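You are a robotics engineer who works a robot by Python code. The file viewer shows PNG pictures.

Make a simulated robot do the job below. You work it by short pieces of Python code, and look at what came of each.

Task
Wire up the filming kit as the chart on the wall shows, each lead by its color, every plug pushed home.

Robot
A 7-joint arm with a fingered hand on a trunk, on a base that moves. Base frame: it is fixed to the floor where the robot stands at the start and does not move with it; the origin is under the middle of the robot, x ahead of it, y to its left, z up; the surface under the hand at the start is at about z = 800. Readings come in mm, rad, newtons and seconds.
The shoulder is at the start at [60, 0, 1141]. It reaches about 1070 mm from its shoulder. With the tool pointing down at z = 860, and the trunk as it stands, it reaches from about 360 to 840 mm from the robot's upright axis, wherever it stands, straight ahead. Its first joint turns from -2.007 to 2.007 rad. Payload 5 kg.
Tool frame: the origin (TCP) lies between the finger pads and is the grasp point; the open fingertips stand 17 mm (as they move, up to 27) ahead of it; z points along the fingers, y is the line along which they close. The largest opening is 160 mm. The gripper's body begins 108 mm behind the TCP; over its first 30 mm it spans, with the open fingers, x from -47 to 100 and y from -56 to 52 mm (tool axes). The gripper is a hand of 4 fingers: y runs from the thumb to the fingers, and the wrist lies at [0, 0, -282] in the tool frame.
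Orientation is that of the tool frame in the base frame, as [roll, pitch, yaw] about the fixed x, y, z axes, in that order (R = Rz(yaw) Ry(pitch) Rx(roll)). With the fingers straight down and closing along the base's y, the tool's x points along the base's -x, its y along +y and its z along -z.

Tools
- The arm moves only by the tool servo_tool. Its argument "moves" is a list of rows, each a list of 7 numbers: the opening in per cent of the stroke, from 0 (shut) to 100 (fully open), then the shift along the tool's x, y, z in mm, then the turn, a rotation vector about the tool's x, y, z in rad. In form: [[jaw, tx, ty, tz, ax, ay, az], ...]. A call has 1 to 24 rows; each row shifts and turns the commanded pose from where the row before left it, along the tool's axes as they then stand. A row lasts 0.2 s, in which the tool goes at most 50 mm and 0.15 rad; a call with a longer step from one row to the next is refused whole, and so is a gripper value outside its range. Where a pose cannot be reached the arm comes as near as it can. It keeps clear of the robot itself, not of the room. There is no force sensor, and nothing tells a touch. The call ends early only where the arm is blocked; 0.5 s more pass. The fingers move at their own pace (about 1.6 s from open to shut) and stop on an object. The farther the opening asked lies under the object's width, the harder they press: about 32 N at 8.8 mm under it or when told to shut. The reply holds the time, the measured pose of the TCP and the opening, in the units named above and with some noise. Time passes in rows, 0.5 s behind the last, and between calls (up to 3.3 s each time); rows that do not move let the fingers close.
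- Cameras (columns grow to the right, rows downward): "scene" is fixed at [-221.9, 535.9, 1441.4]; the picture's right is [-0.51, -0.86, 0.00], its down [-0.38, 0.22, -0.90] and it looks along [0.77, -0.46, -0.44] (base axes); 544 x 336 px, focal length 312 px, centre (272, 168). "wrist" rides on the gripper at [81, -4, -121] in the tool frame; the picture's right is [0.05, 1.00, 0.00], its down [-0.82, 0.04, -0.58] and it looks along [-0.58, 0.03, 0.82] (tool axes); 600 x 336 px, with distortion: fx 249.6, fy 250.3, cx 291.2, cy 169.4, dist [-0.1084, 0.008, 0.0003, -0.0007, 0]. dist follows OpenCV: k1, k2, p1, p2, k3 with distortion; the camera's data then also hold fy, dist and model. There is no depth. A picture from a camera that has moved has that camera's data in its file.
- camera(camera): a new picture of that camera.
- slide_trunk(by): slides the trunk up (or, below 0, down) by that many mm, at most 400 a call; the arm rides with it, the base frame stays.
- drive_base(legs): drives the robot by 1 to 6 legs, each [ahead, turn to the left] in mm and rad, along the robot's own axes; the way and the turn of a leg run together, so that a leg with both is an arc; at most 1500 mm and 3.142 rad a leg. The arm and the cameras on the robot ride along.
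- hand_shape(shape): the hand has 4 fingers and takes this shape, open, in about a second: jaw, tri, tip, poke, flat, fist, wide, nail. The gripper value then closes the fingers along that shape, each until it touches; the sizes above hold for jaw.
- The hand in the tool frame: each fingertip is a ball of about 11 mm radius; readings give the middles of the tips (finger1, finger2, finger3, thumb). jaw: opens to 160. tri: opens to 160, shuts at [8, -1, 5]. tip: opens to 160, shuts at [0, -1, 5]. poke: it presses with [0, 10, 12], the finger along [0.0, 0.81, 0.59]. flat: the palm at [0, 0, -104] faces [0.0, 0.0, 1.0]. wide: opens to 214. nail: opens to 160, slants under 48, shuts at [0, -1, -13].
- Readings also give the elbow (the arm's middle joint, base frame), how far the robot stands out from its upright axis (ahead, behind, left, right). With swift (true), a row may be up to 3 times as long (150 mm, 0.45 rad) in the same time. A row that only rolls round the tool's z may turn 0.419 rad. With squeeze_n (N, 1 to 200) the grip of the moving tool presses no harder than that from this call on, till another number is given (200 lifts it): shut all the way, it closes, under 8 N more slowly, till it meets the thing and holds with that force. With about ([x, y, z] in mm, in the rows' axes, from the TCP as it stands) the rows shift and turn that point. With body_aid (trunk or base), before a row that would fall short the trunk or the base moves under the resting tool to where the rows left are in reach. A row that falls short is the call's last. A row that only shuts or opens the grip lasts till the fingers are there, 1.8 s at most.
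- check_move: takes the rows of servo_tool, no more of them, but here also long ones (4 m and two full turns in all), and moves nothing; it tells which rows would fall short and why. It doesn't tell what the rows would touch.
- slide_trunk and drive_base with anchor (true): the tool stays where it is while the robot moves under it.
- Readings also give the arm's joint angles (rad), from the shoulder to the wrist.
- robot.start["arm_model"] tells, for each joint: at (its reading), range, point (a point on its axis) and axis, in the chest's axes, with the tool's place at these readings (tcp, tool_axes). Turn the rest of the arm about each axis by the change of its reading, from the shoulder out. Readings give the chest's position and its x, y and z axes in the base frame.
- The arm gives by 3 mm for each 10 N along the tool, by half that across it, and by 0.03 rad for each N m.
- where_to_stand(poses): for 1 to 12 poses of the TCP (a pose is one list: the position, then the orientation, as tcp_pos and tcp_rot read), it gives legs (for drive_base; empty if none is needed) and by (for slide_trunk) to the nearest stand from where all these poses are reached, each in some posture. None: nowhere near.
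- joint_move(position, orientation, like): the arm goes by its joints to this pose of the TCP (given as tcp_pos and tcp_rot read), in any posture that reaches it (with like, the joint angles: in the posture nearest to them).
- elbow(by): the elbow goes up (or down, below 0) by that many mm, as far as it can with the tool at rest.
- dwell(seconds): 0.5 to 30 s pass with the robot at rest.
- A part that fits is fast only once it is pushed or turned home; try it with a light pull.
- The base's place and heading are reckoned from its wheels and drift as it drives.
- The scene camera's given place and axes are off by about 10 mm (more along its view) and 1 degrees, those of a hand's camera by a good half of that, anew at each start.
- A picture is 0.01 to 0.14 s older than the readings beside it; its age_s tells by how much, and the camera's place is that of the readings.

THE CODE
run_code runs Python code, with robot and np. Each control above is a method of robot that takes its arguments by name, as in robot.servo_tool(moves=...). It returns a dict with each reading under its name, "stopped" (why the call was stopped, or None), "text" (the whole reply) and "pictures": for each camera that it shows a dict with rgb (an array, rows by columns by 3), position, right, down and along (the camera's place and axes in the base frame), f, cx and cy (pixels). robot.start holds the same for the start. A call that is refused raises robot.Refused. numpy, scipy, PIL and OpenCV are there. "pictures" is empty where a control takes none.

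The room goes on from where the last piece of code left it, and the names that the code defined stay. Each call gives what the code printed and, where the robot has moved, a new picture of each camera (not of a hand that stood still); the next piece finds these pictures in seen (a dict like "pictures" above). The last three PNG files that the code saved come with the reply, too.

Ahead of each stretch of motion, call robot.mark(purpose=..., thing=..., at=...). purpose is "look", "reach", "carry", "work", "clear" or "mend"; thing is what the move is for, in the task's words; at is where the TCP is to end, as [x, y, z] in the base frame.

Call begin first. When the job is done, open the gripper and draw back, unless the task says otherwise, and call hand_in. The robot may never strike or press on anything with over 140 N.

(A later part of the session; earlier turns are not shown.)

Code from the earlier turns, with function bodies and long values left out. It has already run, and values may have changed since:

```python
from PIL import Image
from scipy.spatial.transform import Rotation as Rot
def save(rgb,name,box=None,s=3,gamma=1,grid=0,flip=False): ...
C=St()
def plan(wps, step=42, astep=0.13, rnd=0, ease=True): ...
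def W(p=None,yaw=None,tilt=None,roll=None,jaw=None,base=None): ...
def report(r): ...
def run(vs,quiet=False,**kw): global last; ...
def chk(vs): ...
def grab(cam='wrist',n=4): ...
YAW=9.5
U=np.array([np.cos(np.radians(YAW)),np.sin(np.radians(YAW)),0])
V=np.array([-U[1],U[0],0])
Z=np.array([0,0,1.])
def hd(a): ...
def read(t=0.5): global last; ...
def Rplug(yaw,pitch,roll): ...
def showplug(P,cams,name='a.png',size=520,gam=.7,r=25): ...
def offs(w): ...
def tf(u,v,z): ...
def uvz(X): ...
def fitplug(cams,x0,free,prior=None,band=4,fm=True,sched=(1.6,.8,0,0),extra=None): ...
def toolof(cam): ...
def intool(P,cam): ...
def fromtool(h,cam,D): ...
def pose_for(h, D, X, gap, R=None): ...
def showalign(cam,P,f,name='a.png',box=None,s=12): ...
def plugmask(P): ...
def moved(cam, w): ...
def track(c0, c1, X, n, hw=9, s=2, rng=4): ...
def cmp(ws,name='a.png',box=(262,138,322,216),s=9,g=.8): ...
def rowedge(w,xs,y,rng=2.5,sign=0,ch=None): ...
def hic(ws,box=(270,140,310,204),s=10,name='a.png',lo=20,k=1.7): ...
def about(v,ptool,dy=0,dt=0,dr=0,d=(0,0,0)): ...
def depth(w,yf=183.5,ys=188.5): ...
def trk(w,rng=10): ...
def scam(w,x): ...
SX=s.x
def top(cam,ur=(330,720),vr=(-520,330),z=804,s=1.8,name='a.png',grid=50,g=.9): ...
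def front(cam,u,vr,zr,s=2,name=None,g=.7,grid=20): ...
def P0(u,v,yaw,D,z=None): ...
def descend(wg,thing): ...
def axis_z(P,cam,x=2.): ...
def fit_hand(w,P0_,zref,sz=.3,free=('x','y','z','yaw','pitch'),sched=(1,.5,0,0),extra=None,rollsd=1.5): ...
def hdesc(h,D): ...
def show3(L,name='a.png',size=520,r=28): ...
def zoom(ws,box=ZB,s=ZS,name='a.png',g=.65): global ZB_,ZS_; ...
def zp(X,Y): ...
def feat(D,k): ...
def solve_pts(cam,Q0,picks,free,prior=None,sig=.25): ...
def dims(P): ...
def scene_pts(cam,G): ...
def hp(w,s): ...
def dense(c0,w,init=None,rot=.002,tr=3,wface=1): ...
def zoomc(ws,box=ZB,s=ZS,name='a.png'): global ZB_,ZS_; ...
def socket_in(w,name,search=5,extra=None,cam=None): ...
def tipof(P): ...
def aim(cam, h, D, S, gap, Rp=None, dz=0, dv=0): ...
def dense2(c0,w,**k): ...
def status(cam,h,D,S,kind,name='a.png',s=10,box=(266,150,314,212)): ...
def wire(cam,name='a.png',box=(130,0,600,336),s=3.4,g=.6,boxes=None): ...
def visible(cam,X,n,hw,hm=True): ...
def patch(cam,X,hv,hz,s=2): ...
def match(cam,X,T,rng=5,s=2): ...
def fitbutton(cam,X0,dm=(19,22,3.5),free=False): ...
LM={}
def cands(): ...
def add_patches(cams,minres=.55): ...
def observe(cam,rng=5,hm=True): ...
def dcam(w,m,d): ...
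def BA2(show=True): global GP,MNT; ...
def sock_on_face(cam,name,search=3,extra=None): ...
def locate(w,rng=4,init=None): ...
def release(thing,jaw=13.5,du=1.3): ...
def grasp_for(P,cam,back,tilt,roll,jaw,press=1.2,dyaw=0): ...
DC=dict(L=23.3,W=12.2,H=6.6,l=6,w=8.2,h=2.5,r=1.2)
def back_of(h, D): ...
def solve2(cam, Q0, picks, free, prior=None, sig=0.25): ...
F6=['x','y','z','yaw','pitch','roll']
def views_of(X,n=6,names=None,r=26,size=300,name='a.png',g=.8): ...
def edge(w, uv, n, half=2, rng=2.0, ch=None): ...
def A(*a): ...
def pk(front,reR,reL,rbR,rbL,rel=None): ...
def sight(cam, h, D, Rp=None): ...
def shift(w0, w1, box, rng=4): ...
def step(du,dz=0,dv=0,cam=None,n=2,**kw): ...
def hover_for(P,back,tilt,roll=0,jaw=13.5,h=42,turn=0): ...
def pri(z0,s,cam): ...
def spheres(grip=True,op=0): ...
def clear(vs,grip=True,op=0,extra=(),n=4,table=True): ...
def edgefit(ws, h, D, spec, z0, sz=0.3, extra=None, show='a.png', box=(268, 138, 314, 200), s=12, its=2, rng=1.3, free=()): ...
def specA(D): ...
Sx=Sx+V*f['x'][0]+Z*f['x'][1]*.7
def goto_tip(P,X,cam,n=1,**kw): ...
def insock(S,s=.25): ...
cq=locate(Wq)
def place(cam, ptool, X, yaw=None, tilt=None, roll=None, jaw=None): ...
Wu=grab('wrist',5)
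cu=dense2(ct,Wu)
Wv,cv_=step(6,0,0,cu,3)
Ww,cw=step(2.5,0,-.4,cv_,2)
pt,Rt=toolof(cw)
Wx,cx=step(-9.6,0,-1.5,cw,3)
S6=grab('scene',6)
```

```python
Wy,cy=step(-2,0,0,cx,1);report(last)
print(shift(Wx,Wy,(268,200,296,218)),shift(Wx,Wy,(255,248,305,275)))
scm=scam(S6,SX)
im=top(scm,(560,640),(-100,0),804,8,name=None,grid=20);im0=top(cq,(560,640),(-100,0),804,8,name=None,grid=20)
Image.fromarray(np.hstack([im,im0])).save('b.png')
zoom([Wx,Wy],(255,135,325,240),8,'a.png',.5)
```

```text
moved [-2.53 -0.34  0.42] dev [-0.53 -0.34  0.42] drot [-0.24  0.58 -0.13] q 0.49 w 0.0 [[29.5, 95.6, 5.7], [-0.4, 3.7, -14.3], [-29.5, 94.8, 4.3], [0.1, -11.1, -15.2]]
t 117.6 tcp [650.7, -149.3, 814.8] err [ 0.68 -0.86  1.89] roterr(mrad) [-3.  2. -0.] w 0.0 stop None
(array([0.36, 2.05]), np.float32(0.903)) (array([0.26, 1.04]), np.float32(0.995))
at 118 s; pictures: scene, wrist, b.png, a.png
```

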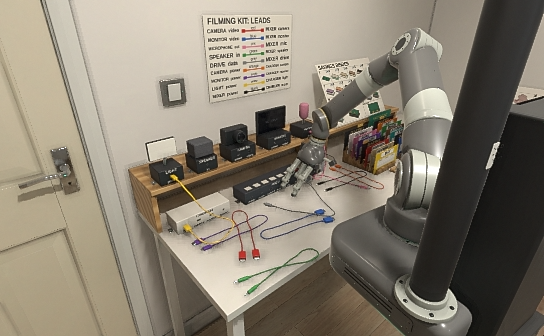

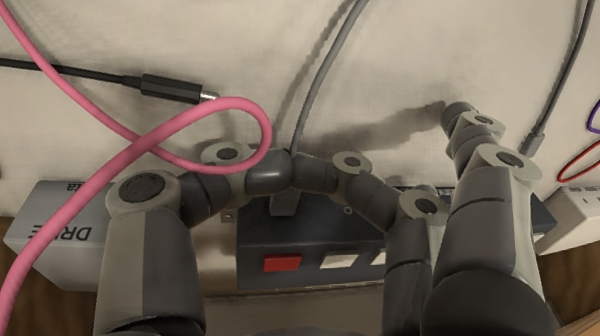

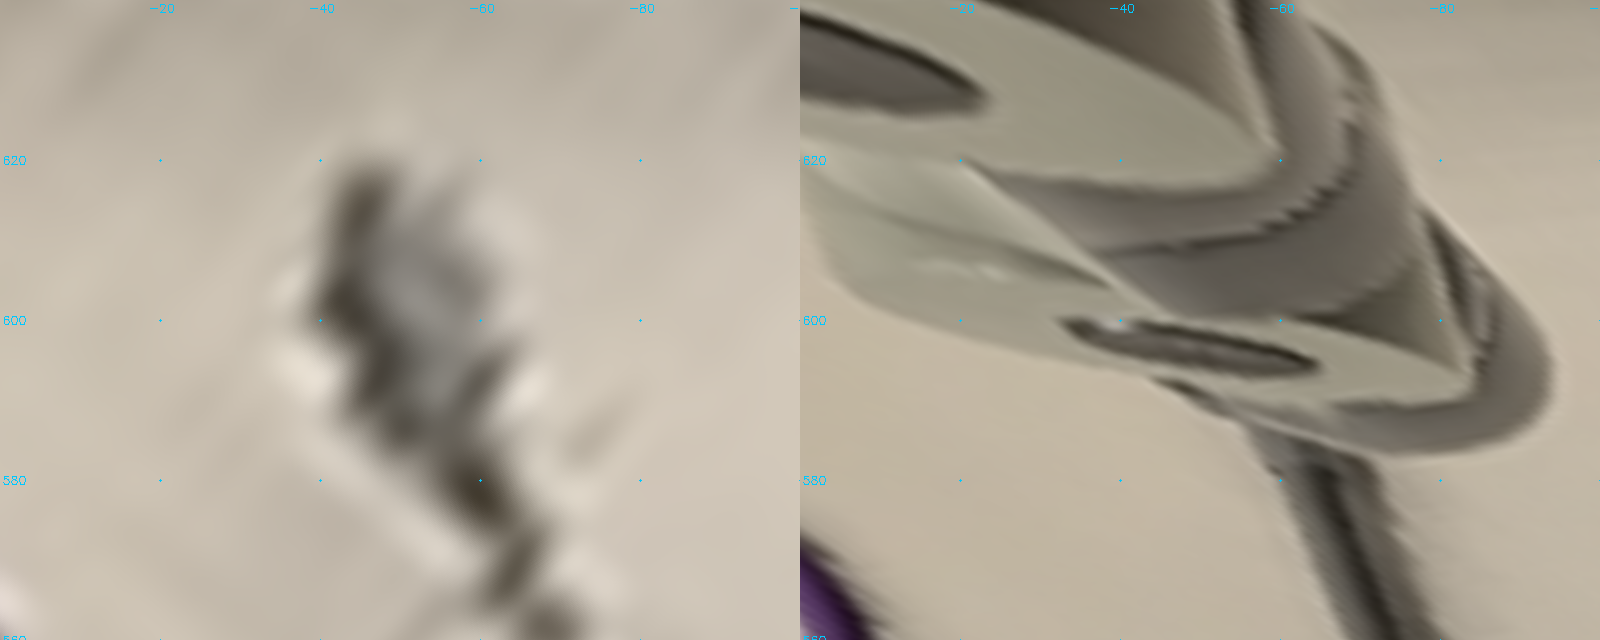

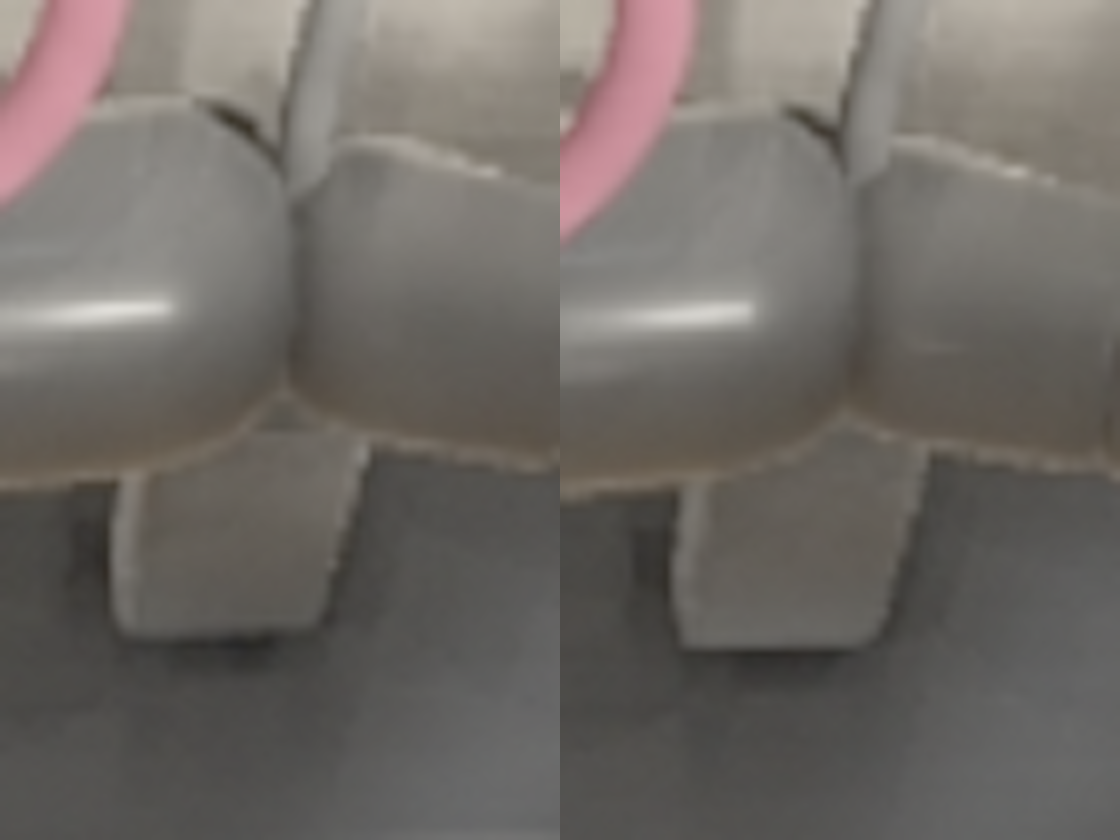

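```python
release('grey lead, USB-A plug',jaw=12,du=0)
Pe=P0(612,-48,18,DC);wh=hover_for(Pe,7,20,3,jaw=11)
p=C.p.copy()
vs=plan([W(p+Z*36+V*4),W(tf(598,-150,860),yaw=22,tilt=16,roll=5),wh],step=35,astep=.1,rnd=25);clear(vs,grip=False,op=5,table=False)
robot.mark(purpose='reach',thing='grey lead, USB-C plug',at=list((wh[:3]-Z*42).round()))
run(vs)
Wm=grab('wrist',5);cm=locate(Wm);print(cm['n'],uvz(toolof(cm)[0]-Wm['cmd'][:3]),cm['sd'])
DC=dict(L=23.3,W=12.2,H=6.7,l=6.2,w=8.2,h=2.5,r=1.2)
PA=fitplug([cm],dict(Pe),['x','y','yaw'],sched=(2.5,1.6,.8,0,0));print(uvz(PA['pos']),PA['yaw']-YAW,PA['rms'],PA['sd']);showplug(PA,[cm],size=700)
```

```text
opened 20.7 [[30.1, 124.0, -14.0], [-0.3, 20.9, -12.1], [-29.3, 117.8, -8.9], [0.5, -22.9, -15.0]]
clearance: [(17.6, 'f3', 'box0', 'row', 0.0)]
t 120.9 tcp [596.5, 47.5, 845.5] err [-0.35 -0.55  1.  ] roterr(mrad) [ 1.  2. -3.] w 17.9 stop None
10 [-1.51 -0.57  1.11] [0.32 0.24 0.29]
[608.64 -50.78 803.8 ] 20.911287009270893 0.45170072779957665 {'x': 0.18, 'y': 0.18, 'yaw': 0.49}
at 121 s; pictures: scene, wrist, a.png
```

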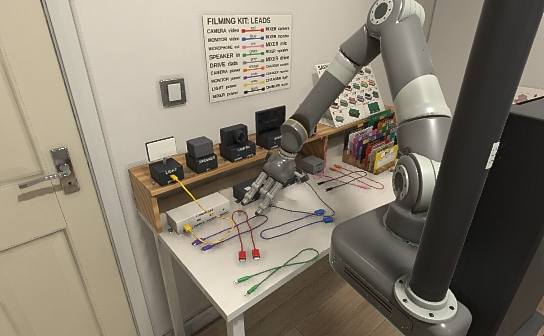

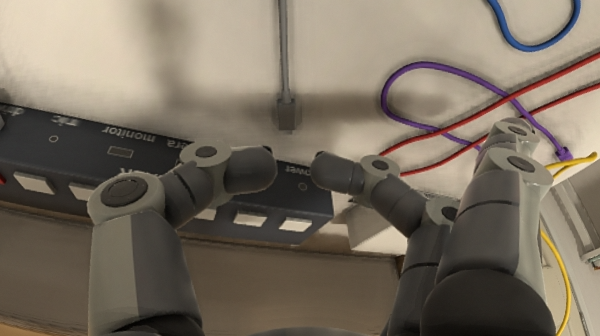

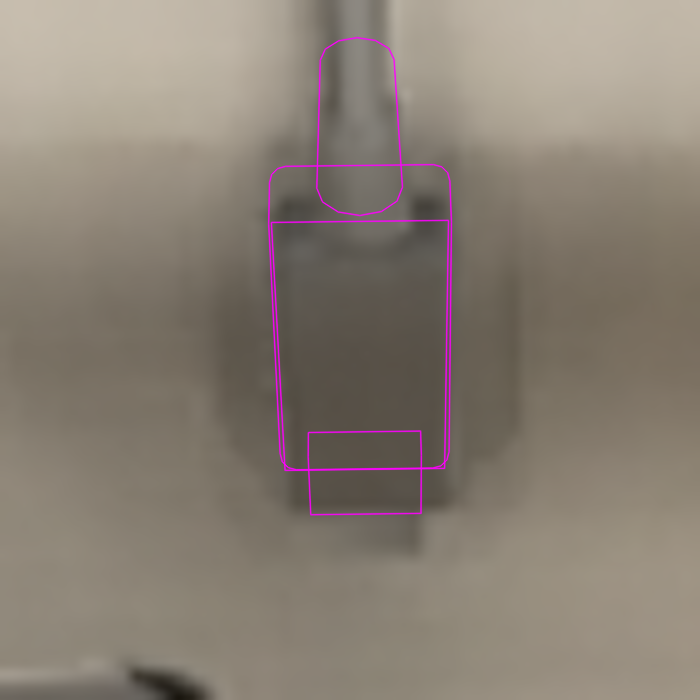

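```python
Q=dict(PA);dd=hd(PA['yaw'])*4;Q['x']+=dd[0];Q['y']+=dd[1]
PA=fitplug([cm],Q,['x','y','yaw'],sched=(0,0));print(uvz(PA['pos']),PA['yaw']-YAW,PA['rms'],PA['sd']);showplug(PA,[cm],size=700)
PA2=fitplug([cm],PA,['x','y','yaw','L','l','H'],sched=(0,0));print({k:round(float(PA2[k]),2) for k in 'L W H l rms'.split()},PA2['sd'])
```

```text
[612.19 -49.14 803.8 ] 21.734258852940265 0.38349178193789313 {'x': 0.14, 'y': 0.14, 'yaw': 0.49}
{'L': 25.68, 'W': 12.2, 'H': 5.77, 'l': 5.89, 'rms': 0.35} {'x': 0.34, 'y': 0.22, 'yaw': 0.36, 'L': 0.55, 'l': 0.47, 'H': 0.71}
at 121 s; pictures: a.png
```

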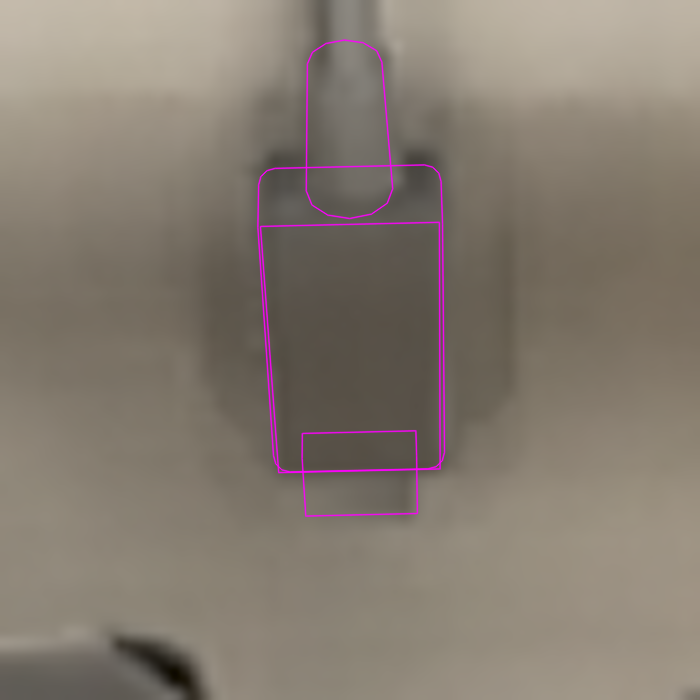

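```python
PA['L']=24.3
wg=grasp_for(PA,cm,8,20,3,11,press=.6);print(wg);clear(wg,grip=False,op=6,table=False)
Wa=descend(wg,'grey lead, USB-C plug')
ca=dense2(cm,Wa);ca2=locate(Wa,init=ca);print(ca['dev'],ca['q'],ca2['n'],ca2['sd'],uvz(ca2['position']-ca['position']))
Pa=fitplug([ca],dict(PA),['x','y','yaw','L'],sched=(.8,0,0));print(Pa['rms'],uvz(Pa['pos']-PA['pos']),Pa['yaw']-PA['yaw'],Pa['L'])
hA0=intool(Pa,ca);hdesc(hA0,Pa);print(back_of(hA0,Pa),axis_z(Pa,ca))
showplug(Pa,[ca],size=700)
```

```text
[599.02  46.82 803.06  31.23  20.     3.    11.  ]
clearance: []
t 122.2 tcp [599.7, 46.9, 804.9] err [0.68 0.08 1.84] roterr(mrad) [ 5.  7. -4.] w 17.3 stop None
[[30.1, 123.3, -12.9], [0.4, 19.0, -11.5], [-29.9, 122.3, -12.1], [-0.2, -20.9, -13.8]]
[ 0.64 -0.48 -0.23] 1.4163151979446411 2 [0.28 0.25 0.21] [-1.6  -0.78 -2.06]
0.5661244399708751 [-0.91 -0.53  0.  ] -0.7251368517242476 23.387705489677888
front [-13.38  -1.06   4.64] tip [-19.07  -1.08   6.57] rel yaw -0.3 pitch -18.7 roll -3.2
(np.float64(5.369740070987412), np.float64(11.370974827767672)) -0.5761396301062698
at 122 s; pictures: scene, wrist, a.png
```

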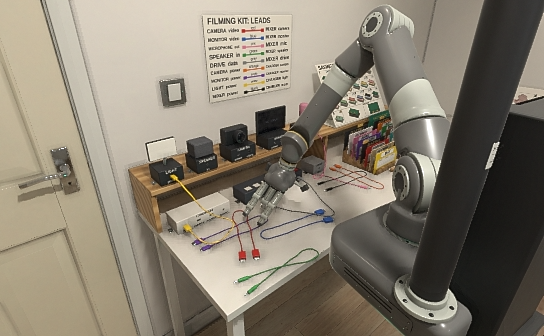

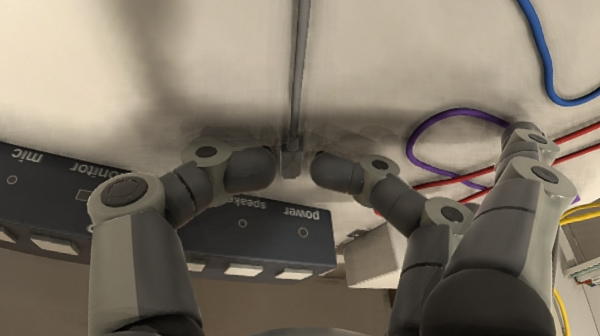

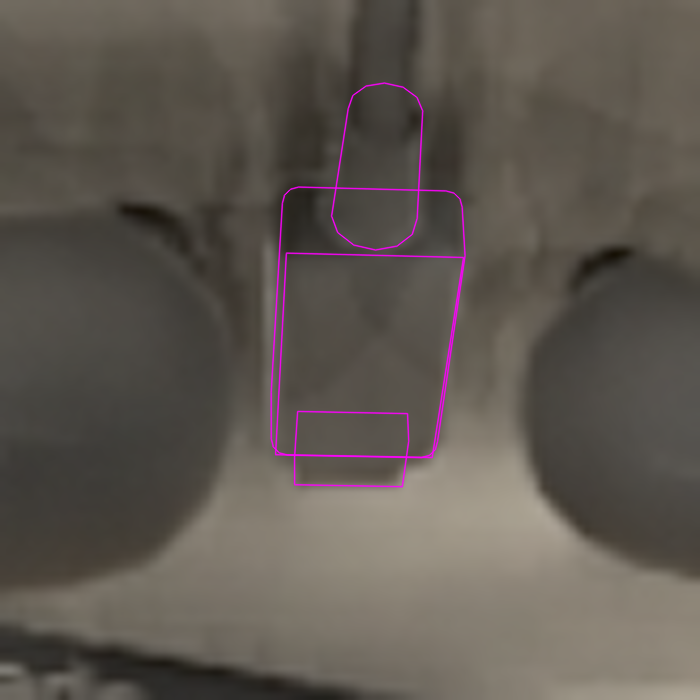

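```python
def pick(thing,dest,sq=12,dz=(3,10,18),dz2=(26,34),shift_=np.zeros(3)):
    p=C.p+shift_
    vs=([W(p)] if np.any(shift_) else [])+[W(p,jaw=0),W(p,jaw=0)]
    r=run(vs,quiet=True,squeeze_n=sq);print('closed',r['gripper_width'],r['fingertips']);wb=grab('wrist',4)
    robot.mark(purpose='carry',thing=thing,at=list(np.round(dest)))
    r=run([W(p+Z*z) for z in dz+dz2],squeeze_n=200);print(r['fingertips'])
    return wb,grab('wrist',6)
Wb,We=pick('grey lead, USB-C plug to DRIVE data',tf(630,-392,826))
zoom([Wa,Wb,We],(268,130,314,196),11,'a.png',.6)
```

```text
closed 3.7 [[30.1, 118.3, -9.6], [-0.1, 12.1, -11.2], [-30.3, 104.9, 1.2], [-0.5, -15.6, -12.7]]
t 125.6 tcp [598.6, 47.2, 839.2] err [-0.42  0.38  2.14] roterr(mrad) [1. 0. 3.] w 1.2 stop None
[[30.4, 105.8, 0.8], [0.5, 11.9, -12.3], [-29.9, 106.1, 0.0], [-0.2, -15.5, -12.0]]
at 126 s; pictures: scene, wrist, a.png
```

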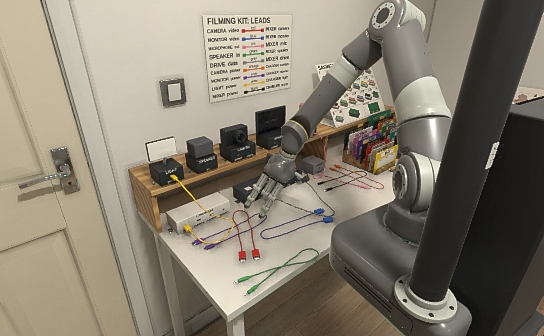

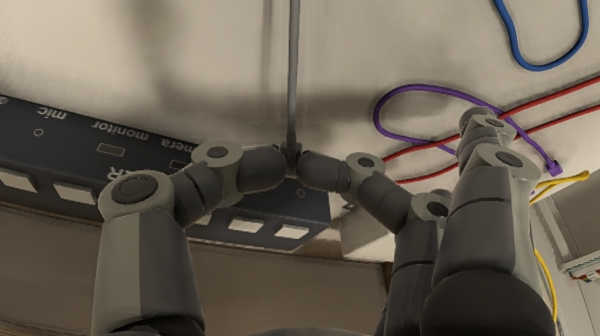

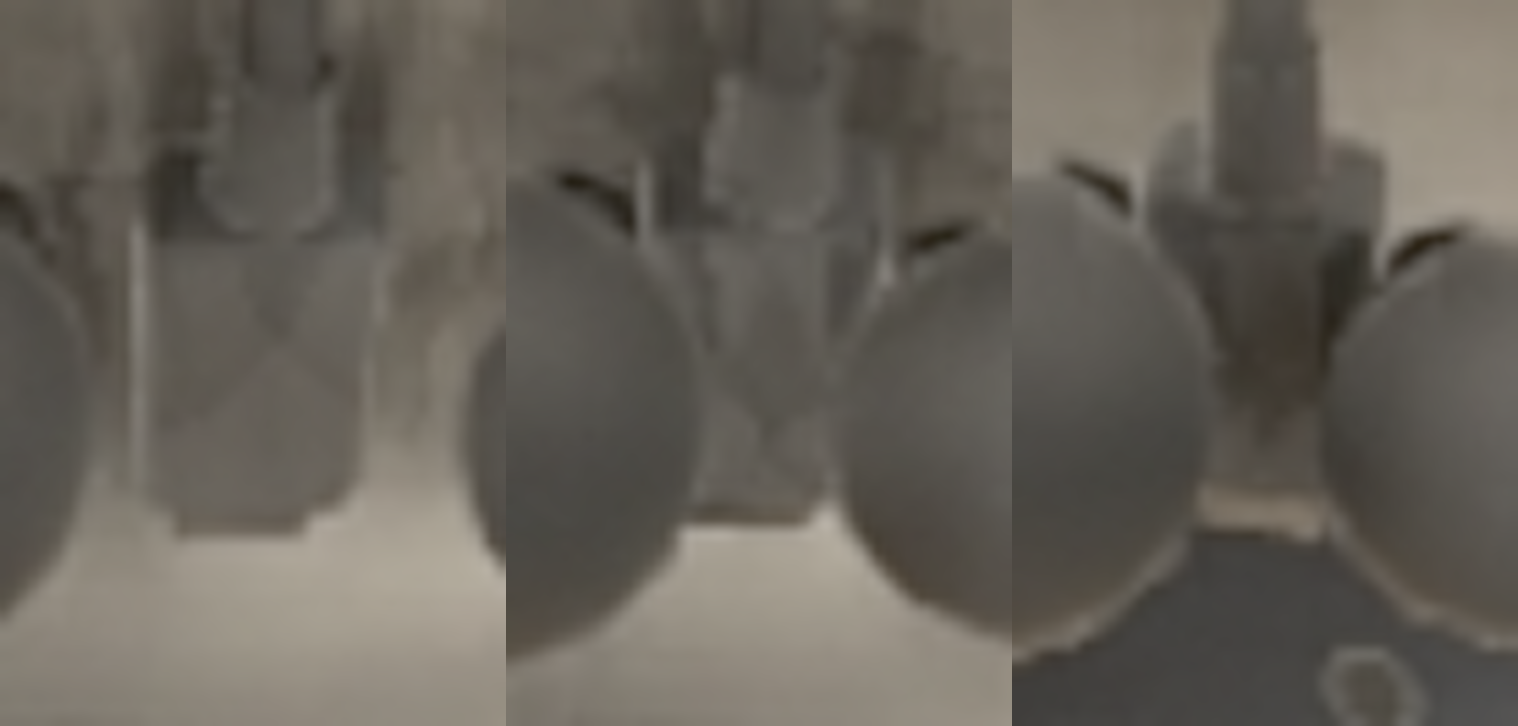

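```python
zoom([Wa,Wb,We],(268,130,314,196),11,'a.png',.6)
ce=locate(We);DCc=dict(DC,L=23.4,H=7.0)
def relpri(cam,z0,sz=.2,sy=1.5,sr=2):
    def f(Q):
        hh=intool(Q,cam);y,p_,r_=Rot.from_matrix(np.diag([-1.,1,-1])@hh[1]).as_euler('ZYX',degrees=True);return [(axis_z(Q,cam)-z0)/sz,y/sy,r_/sr]
    return f
Pe=solve2(ce,fromtool(hA0,ce,DCc),[('reR',zp(1153,222),(1,1)),('reL',zp(1377,232),(1,1)),('rbR',zp(1158,130),(.5,1)),('rbL',zp(1378,148),(.5,1)),('front',zp(1265,489),(0,1)),('rel',zp(1267,62),(1,.1))],F6,relpri(ce,2.7))
hC=intool(Pe,ce);hdesc(hC,Pe);print(Pe['rms'],back_of(hC,Pe))
Sx=LM['drive']['X'];print(uvz(Sx),{k:uvz(l['X']) for k,l in LM.items() if l['kind'] in 'ACHJB'})
Rp=Rplug(YAW,0,1.0)
wp=pose_for(hC,DCc,Sx+Z*3,11,Rp);print(wp);clear(pose_for(hC,DCc,Sx,-6.3,Rp))
w1=W(tf(585,-130,880),yaw=22);w2=W(tf(590,-330,872),yaw=10,base=wp);w3=W(wp[:3]-U*18+Z*14,base=wp)
vs=plan([w1,w2,w3,wp],step=35,astep=.12,rnd=35);print(len(vs));clear(vs,n=5);chk(vs)
save(S6['rgb'],'b.png',(260,110,400,230),8,.8)
```

```text
front [-15.    -1.21   8.05] tip [-20.91  -1.03   9.91] rel yaw 1.7 pitch -17.5 roll 1.4
0.17364227884039432 (np.float64(3.04717451615684), np.float64(14.615735562303115))
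[ 655.8  -392.58  823.8 ] {'mixdrv': array([ 655.9 , -257.55,  823.8 ]), 'mixmic': array([ 655.93, -209.8 ,  823.8 ]), 'mixmon': array([ 655.96, -161.91,  823.8 ]), 'mixcam': array([ 656.  , -114.11,  823.8 ]), 'mixspk': array([656.03, -66.51, 823.81]), 'campow': array([706.53,  -1.86, 983.33]), 'camvid': array([706.49, -53.81, 983.33]), 'monpow': array([ 706.41, -174.49,  983.34]), 'mixpow': array([656.07, -18.53, 823.8 ]), 'drive': array([ 655.8 , -392.58,  823.8 ]), 'chglight': array([655.7, 249.4, 824.5]), 'mic': array([ 706.7, -371.8,  983.6]), 'light': array([706.7, 246. , 983.6]), 'speaker': array([706.7, 122. , 983.6]), 'monvid': array([ 706.7, -227. ,  983.6]), 'chgcam': array([655.7, 201.9, 824.5]), 'chgmon': array([655.7, 154.4, 824.5]), 'chgmix': array([656.15, 104.59, 823.81])}
[ 677.91 -282.89  829.97    7.84   17.49    0.11    0.  ]
clearance: [(0.2, 'f1', 'box9', 'row', 0.0), (0.7, 'f3', 'box0', 'row', 0.0), (8.1, 'th', 'box2', 'row', 0.0), (8.4, 'f2', 'box2', 'row', 0.0)]
12
clearance: [(0.8, 'f3', 'box0', 'row', 11.0), (3.2, 'f1', 'box9', 'row', 11.0), (13.6, 'f3k1', 'box0', 'row', 11.0), (21.3, 'f3', 'box9', 'row', 11.0)]
every row is in reach
fingertips at the last pose, as now bent (base frame): [[636.0, -183.0, 821.0], [673.0, -272.0, 842.0], [692.0, -174.0, 840.0], [677.0, -300.0, 842.0]]
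at 126 s; pictures: scene, wrist, a.png, b.png
```

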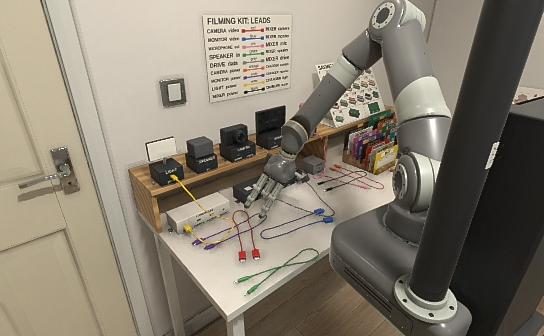

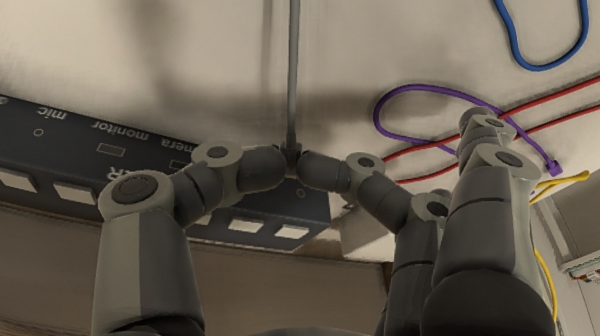

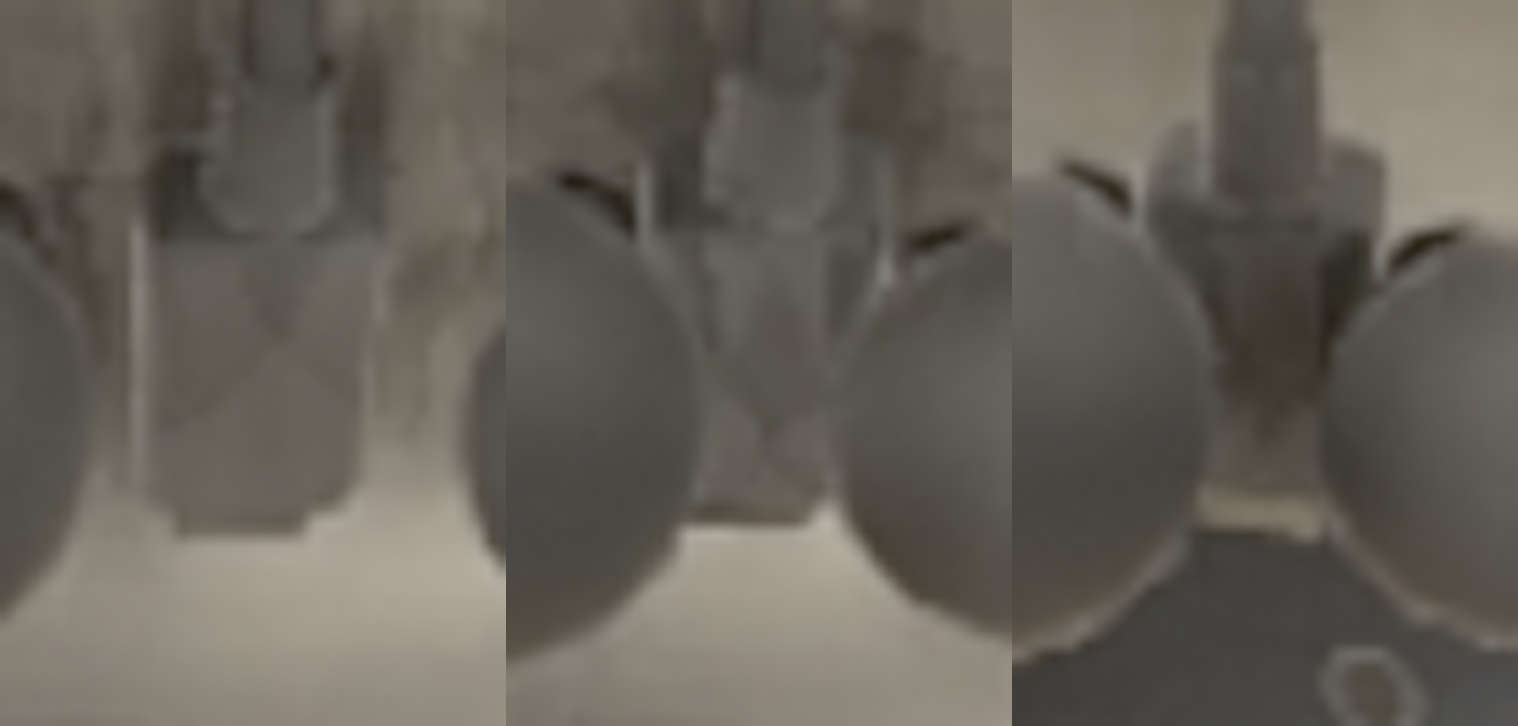

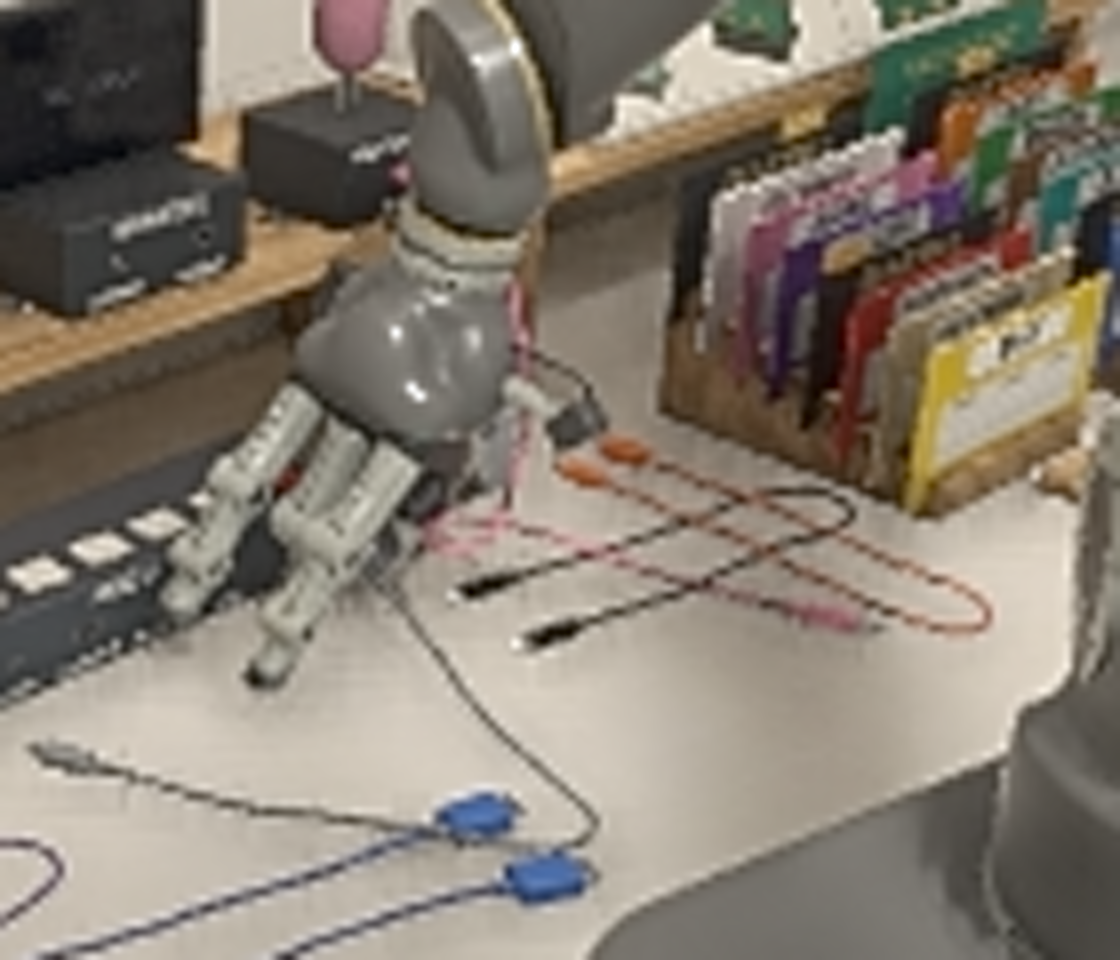

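```python
wp=pose_for(hC,DCc,Sx+Z*6,18,Rp);w3=W(wp[:3]-U*14+Z*14,base=wp)
vs=plan([w1,w2,w3,wp],step=35,astep=.12,rnd=35)
r=run(vs);print(r['fingertips'])
Wf=grab('wrist',6);cf=locate(Wf);print(cf['n'],list(cf['ob']),uvz(toolof(cf)[0]-Wf['cmd'][:3]),cf['sd'])
P,im=status(cf,hC,DCc,Sx,'C',s=11,box=(262,135,322,205))
```

```text
t 128.7 tcp [672.4, -286.9, 834.4] err [ 1.39 -2.86  1.43] roterr(mrad) [-1. -4. -0.] w 0.1 stop None
[[29.9, 93.2, 4.0], [-0.5, 3.5, -17.9], [-29.9, 106.1, 0.0], [-0.3, -15.7, -10.3]]
3 ['mixcam', 'p-111_809', 'p-127_840'] [-0.32 -1.54  2.04] [0.74 0.92 0.61]
tip - socket (u,v,z) [-18.3   -1.51   8.13] yaw 0.1 pitch 0.2 roll 0.9
at 129 s; pictures: scene, wrist, a.png
```

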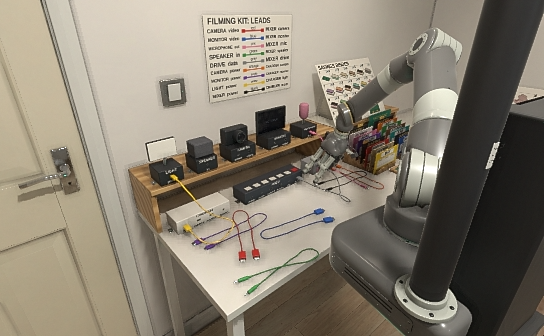

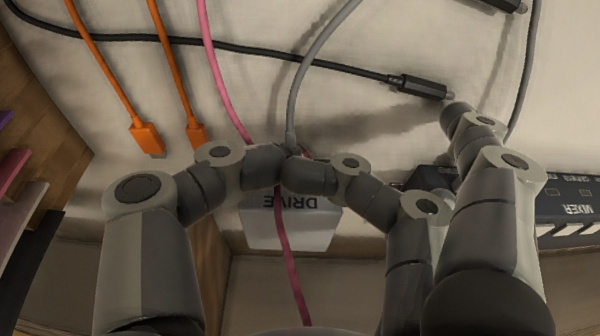

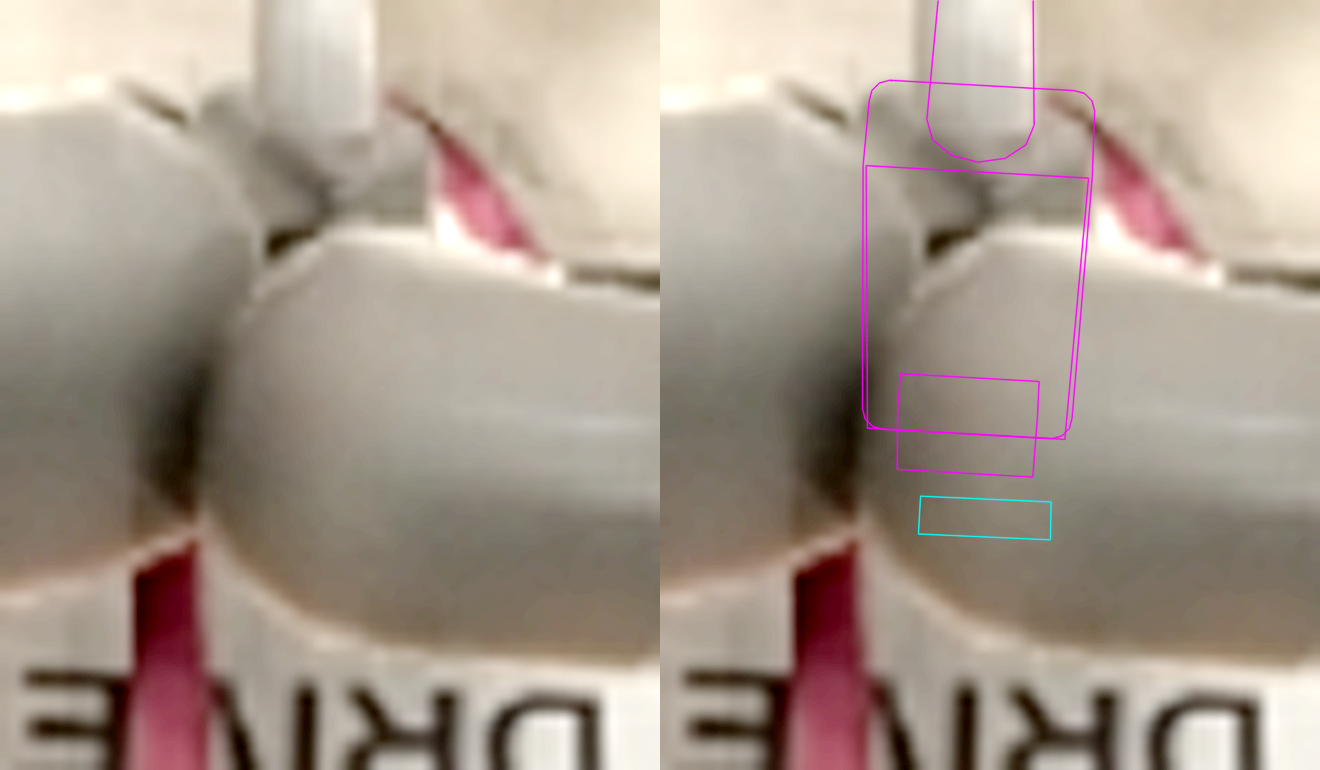

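```python
zoom([We,Wf],(255,110,335,205),9,'a.png',.55)
S7=grab('scene',8);save(S7['rgb'],'b.png',(270,110,390,220),10,.7)
```

```text
at 129 s; pictures: a.png, b.png
```

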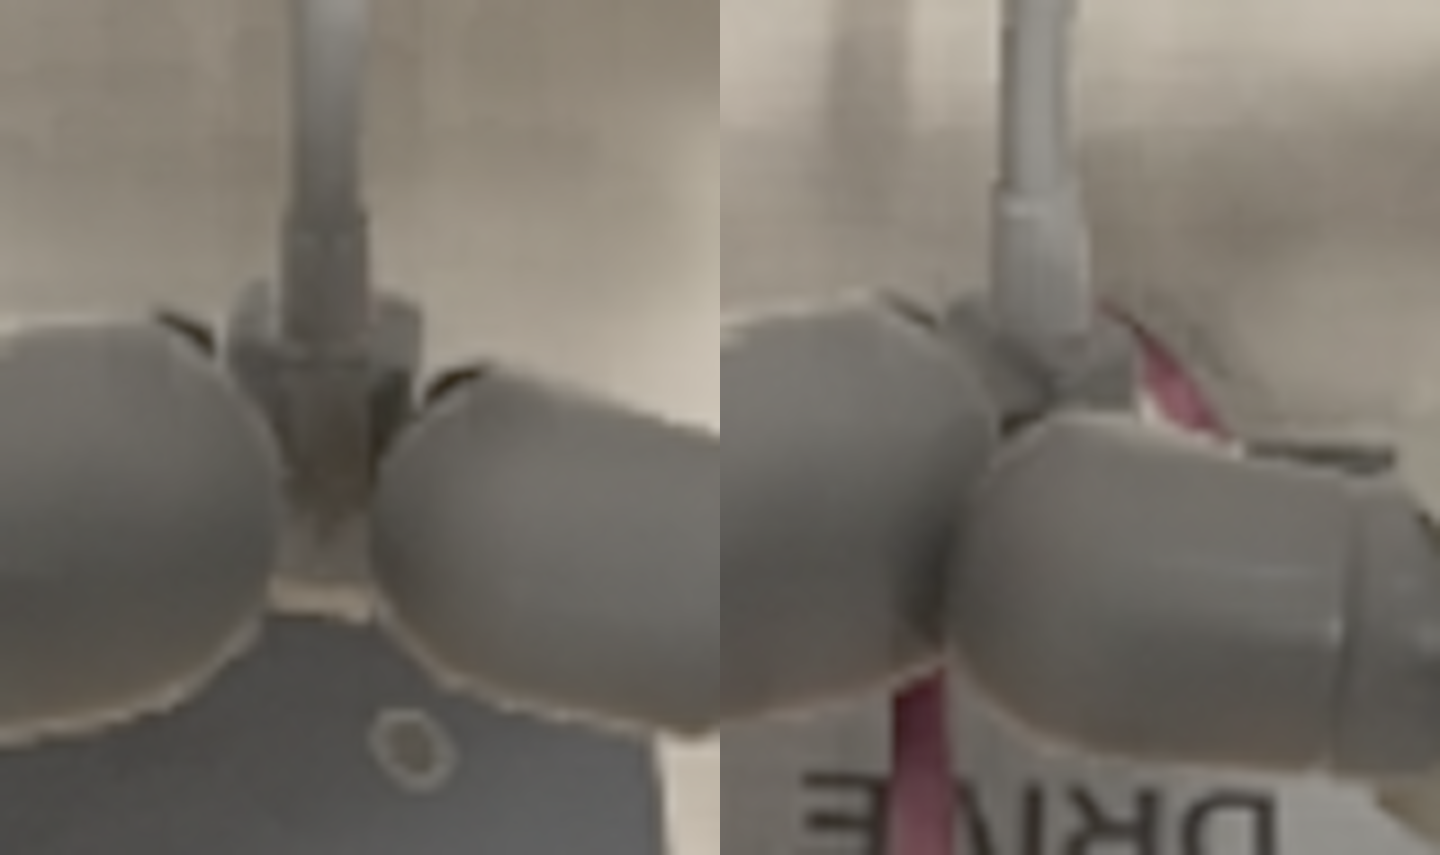

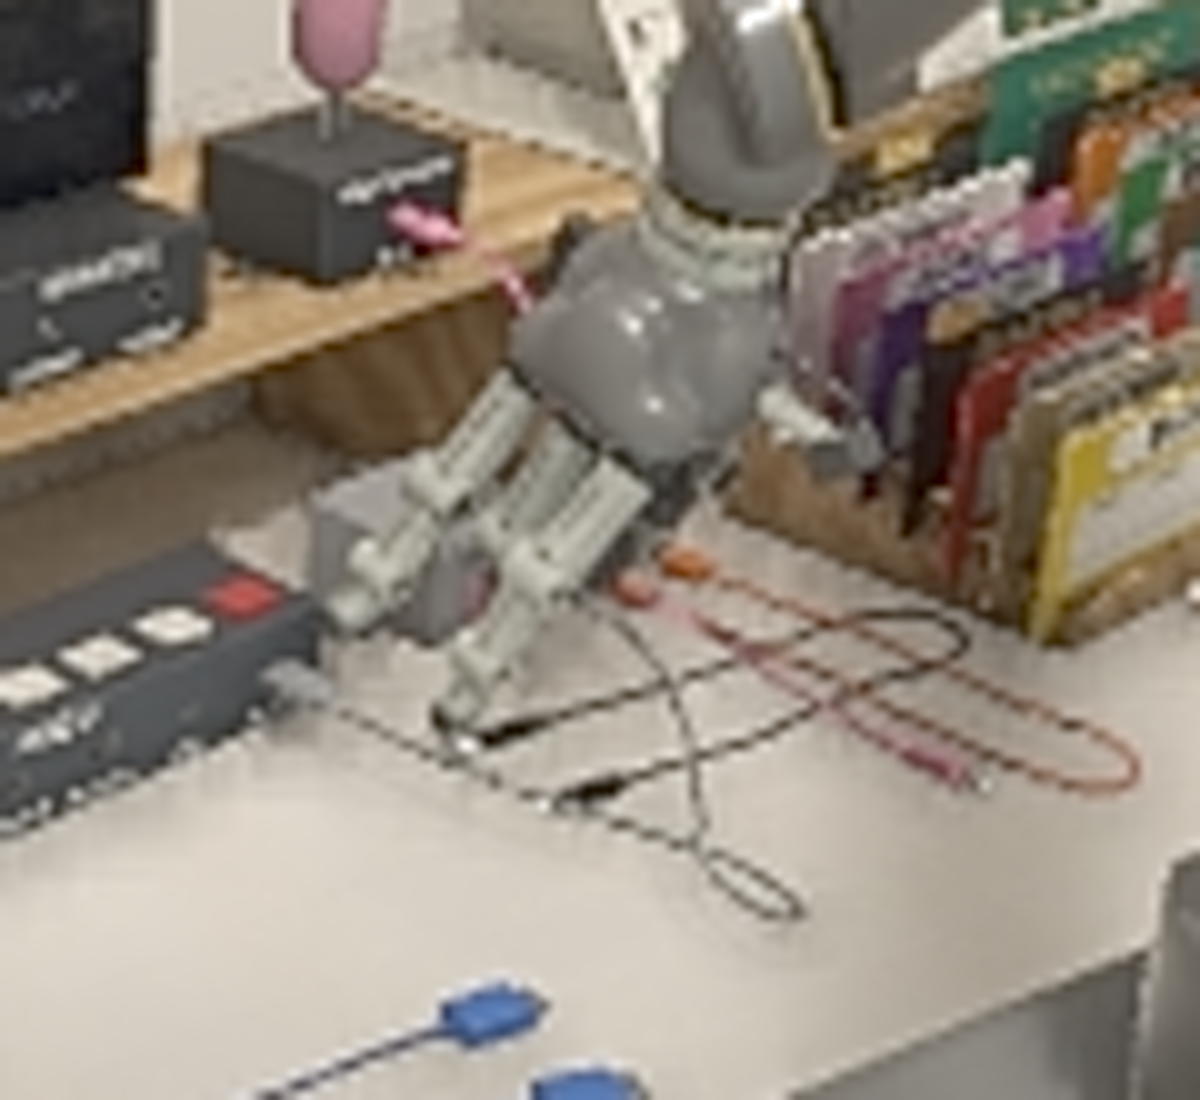

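```python
dest=tf(575,-140,808.5)
robot.mark(purpose='mend',thing='grey lead, USB-C plug: set down to grip anew',at=list(dest.round()))
vs=plan([W(tf(570,-385,850),tilt=14,roll=3),W(tf(560,-250,856),yaw=14,tilt=8,roll=7),W(dest+Z*22,yaw=18,tilt=6,roll=9),W(dest,yaw=18,tilt=6,roll=9)],step=30,astep=.1,rnd=25);clear(vs,n=5)
r=run(vs);print(r['fingertips'])
Wg=grab('wrist',4);zoom([Wf,Wg],(255,110,335,205),9,'a.png',.55)
```

```text
clearance: [(2.2, 'f1', 'box9', 'row', 11.0), (3.2, 'th', 'box9', 'row', 11.0), (7.0, 'thk1', 'box9', 'row', 11.0), (8.0, 'f2', 'box9', 'row', 11.0), (8.4, 'f3', 'box9', 'row', 11.0)]
t 131.7 tcp [590.2, -43.7, 810.4] err [-0.02 -0.52  1.9 ] roterr(mrad) [-1.  1. -3.] w 0.1 stop None
[[29.9, 93.2, 4.0], [-0.6, 3.8, -16.2], [-29.9, 106.1, 0.0], [0.1, -14.7, -11.1]]
at 132 s; pictures: scene, wrist, a.png
```

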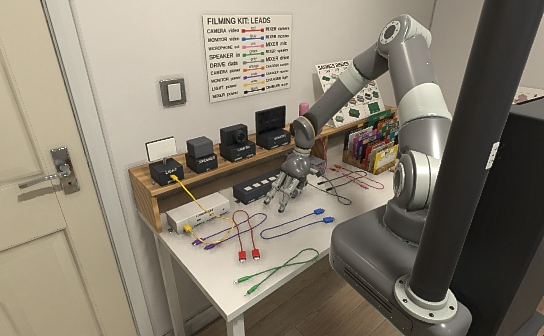

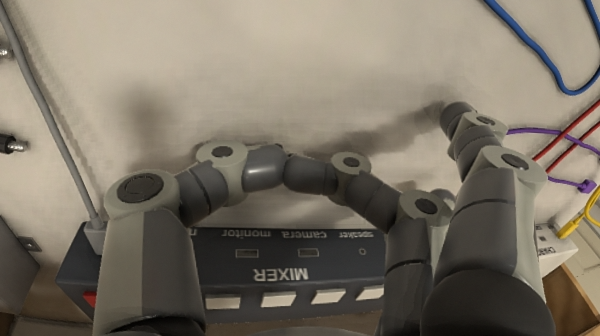

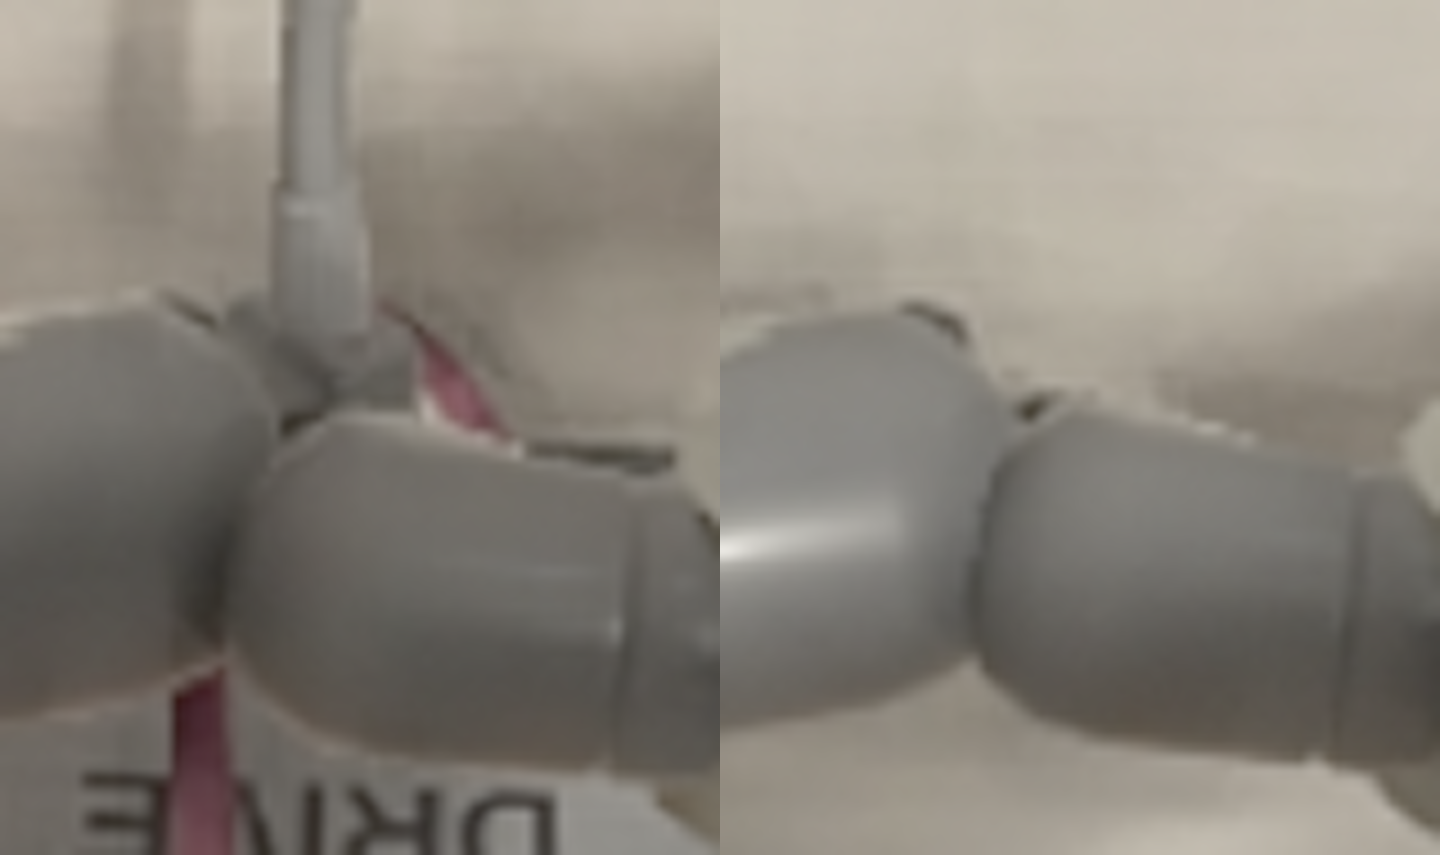

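```python
S7=grab('scene',8);save(S7['rgb'],'b.png',(270,110,400,225),10,.7);top(scam(S7,SX),(330,720),(-600,0),804,2.6,name='t.png')
```

```text
at 132 s; pictures: b.png, t.png
```

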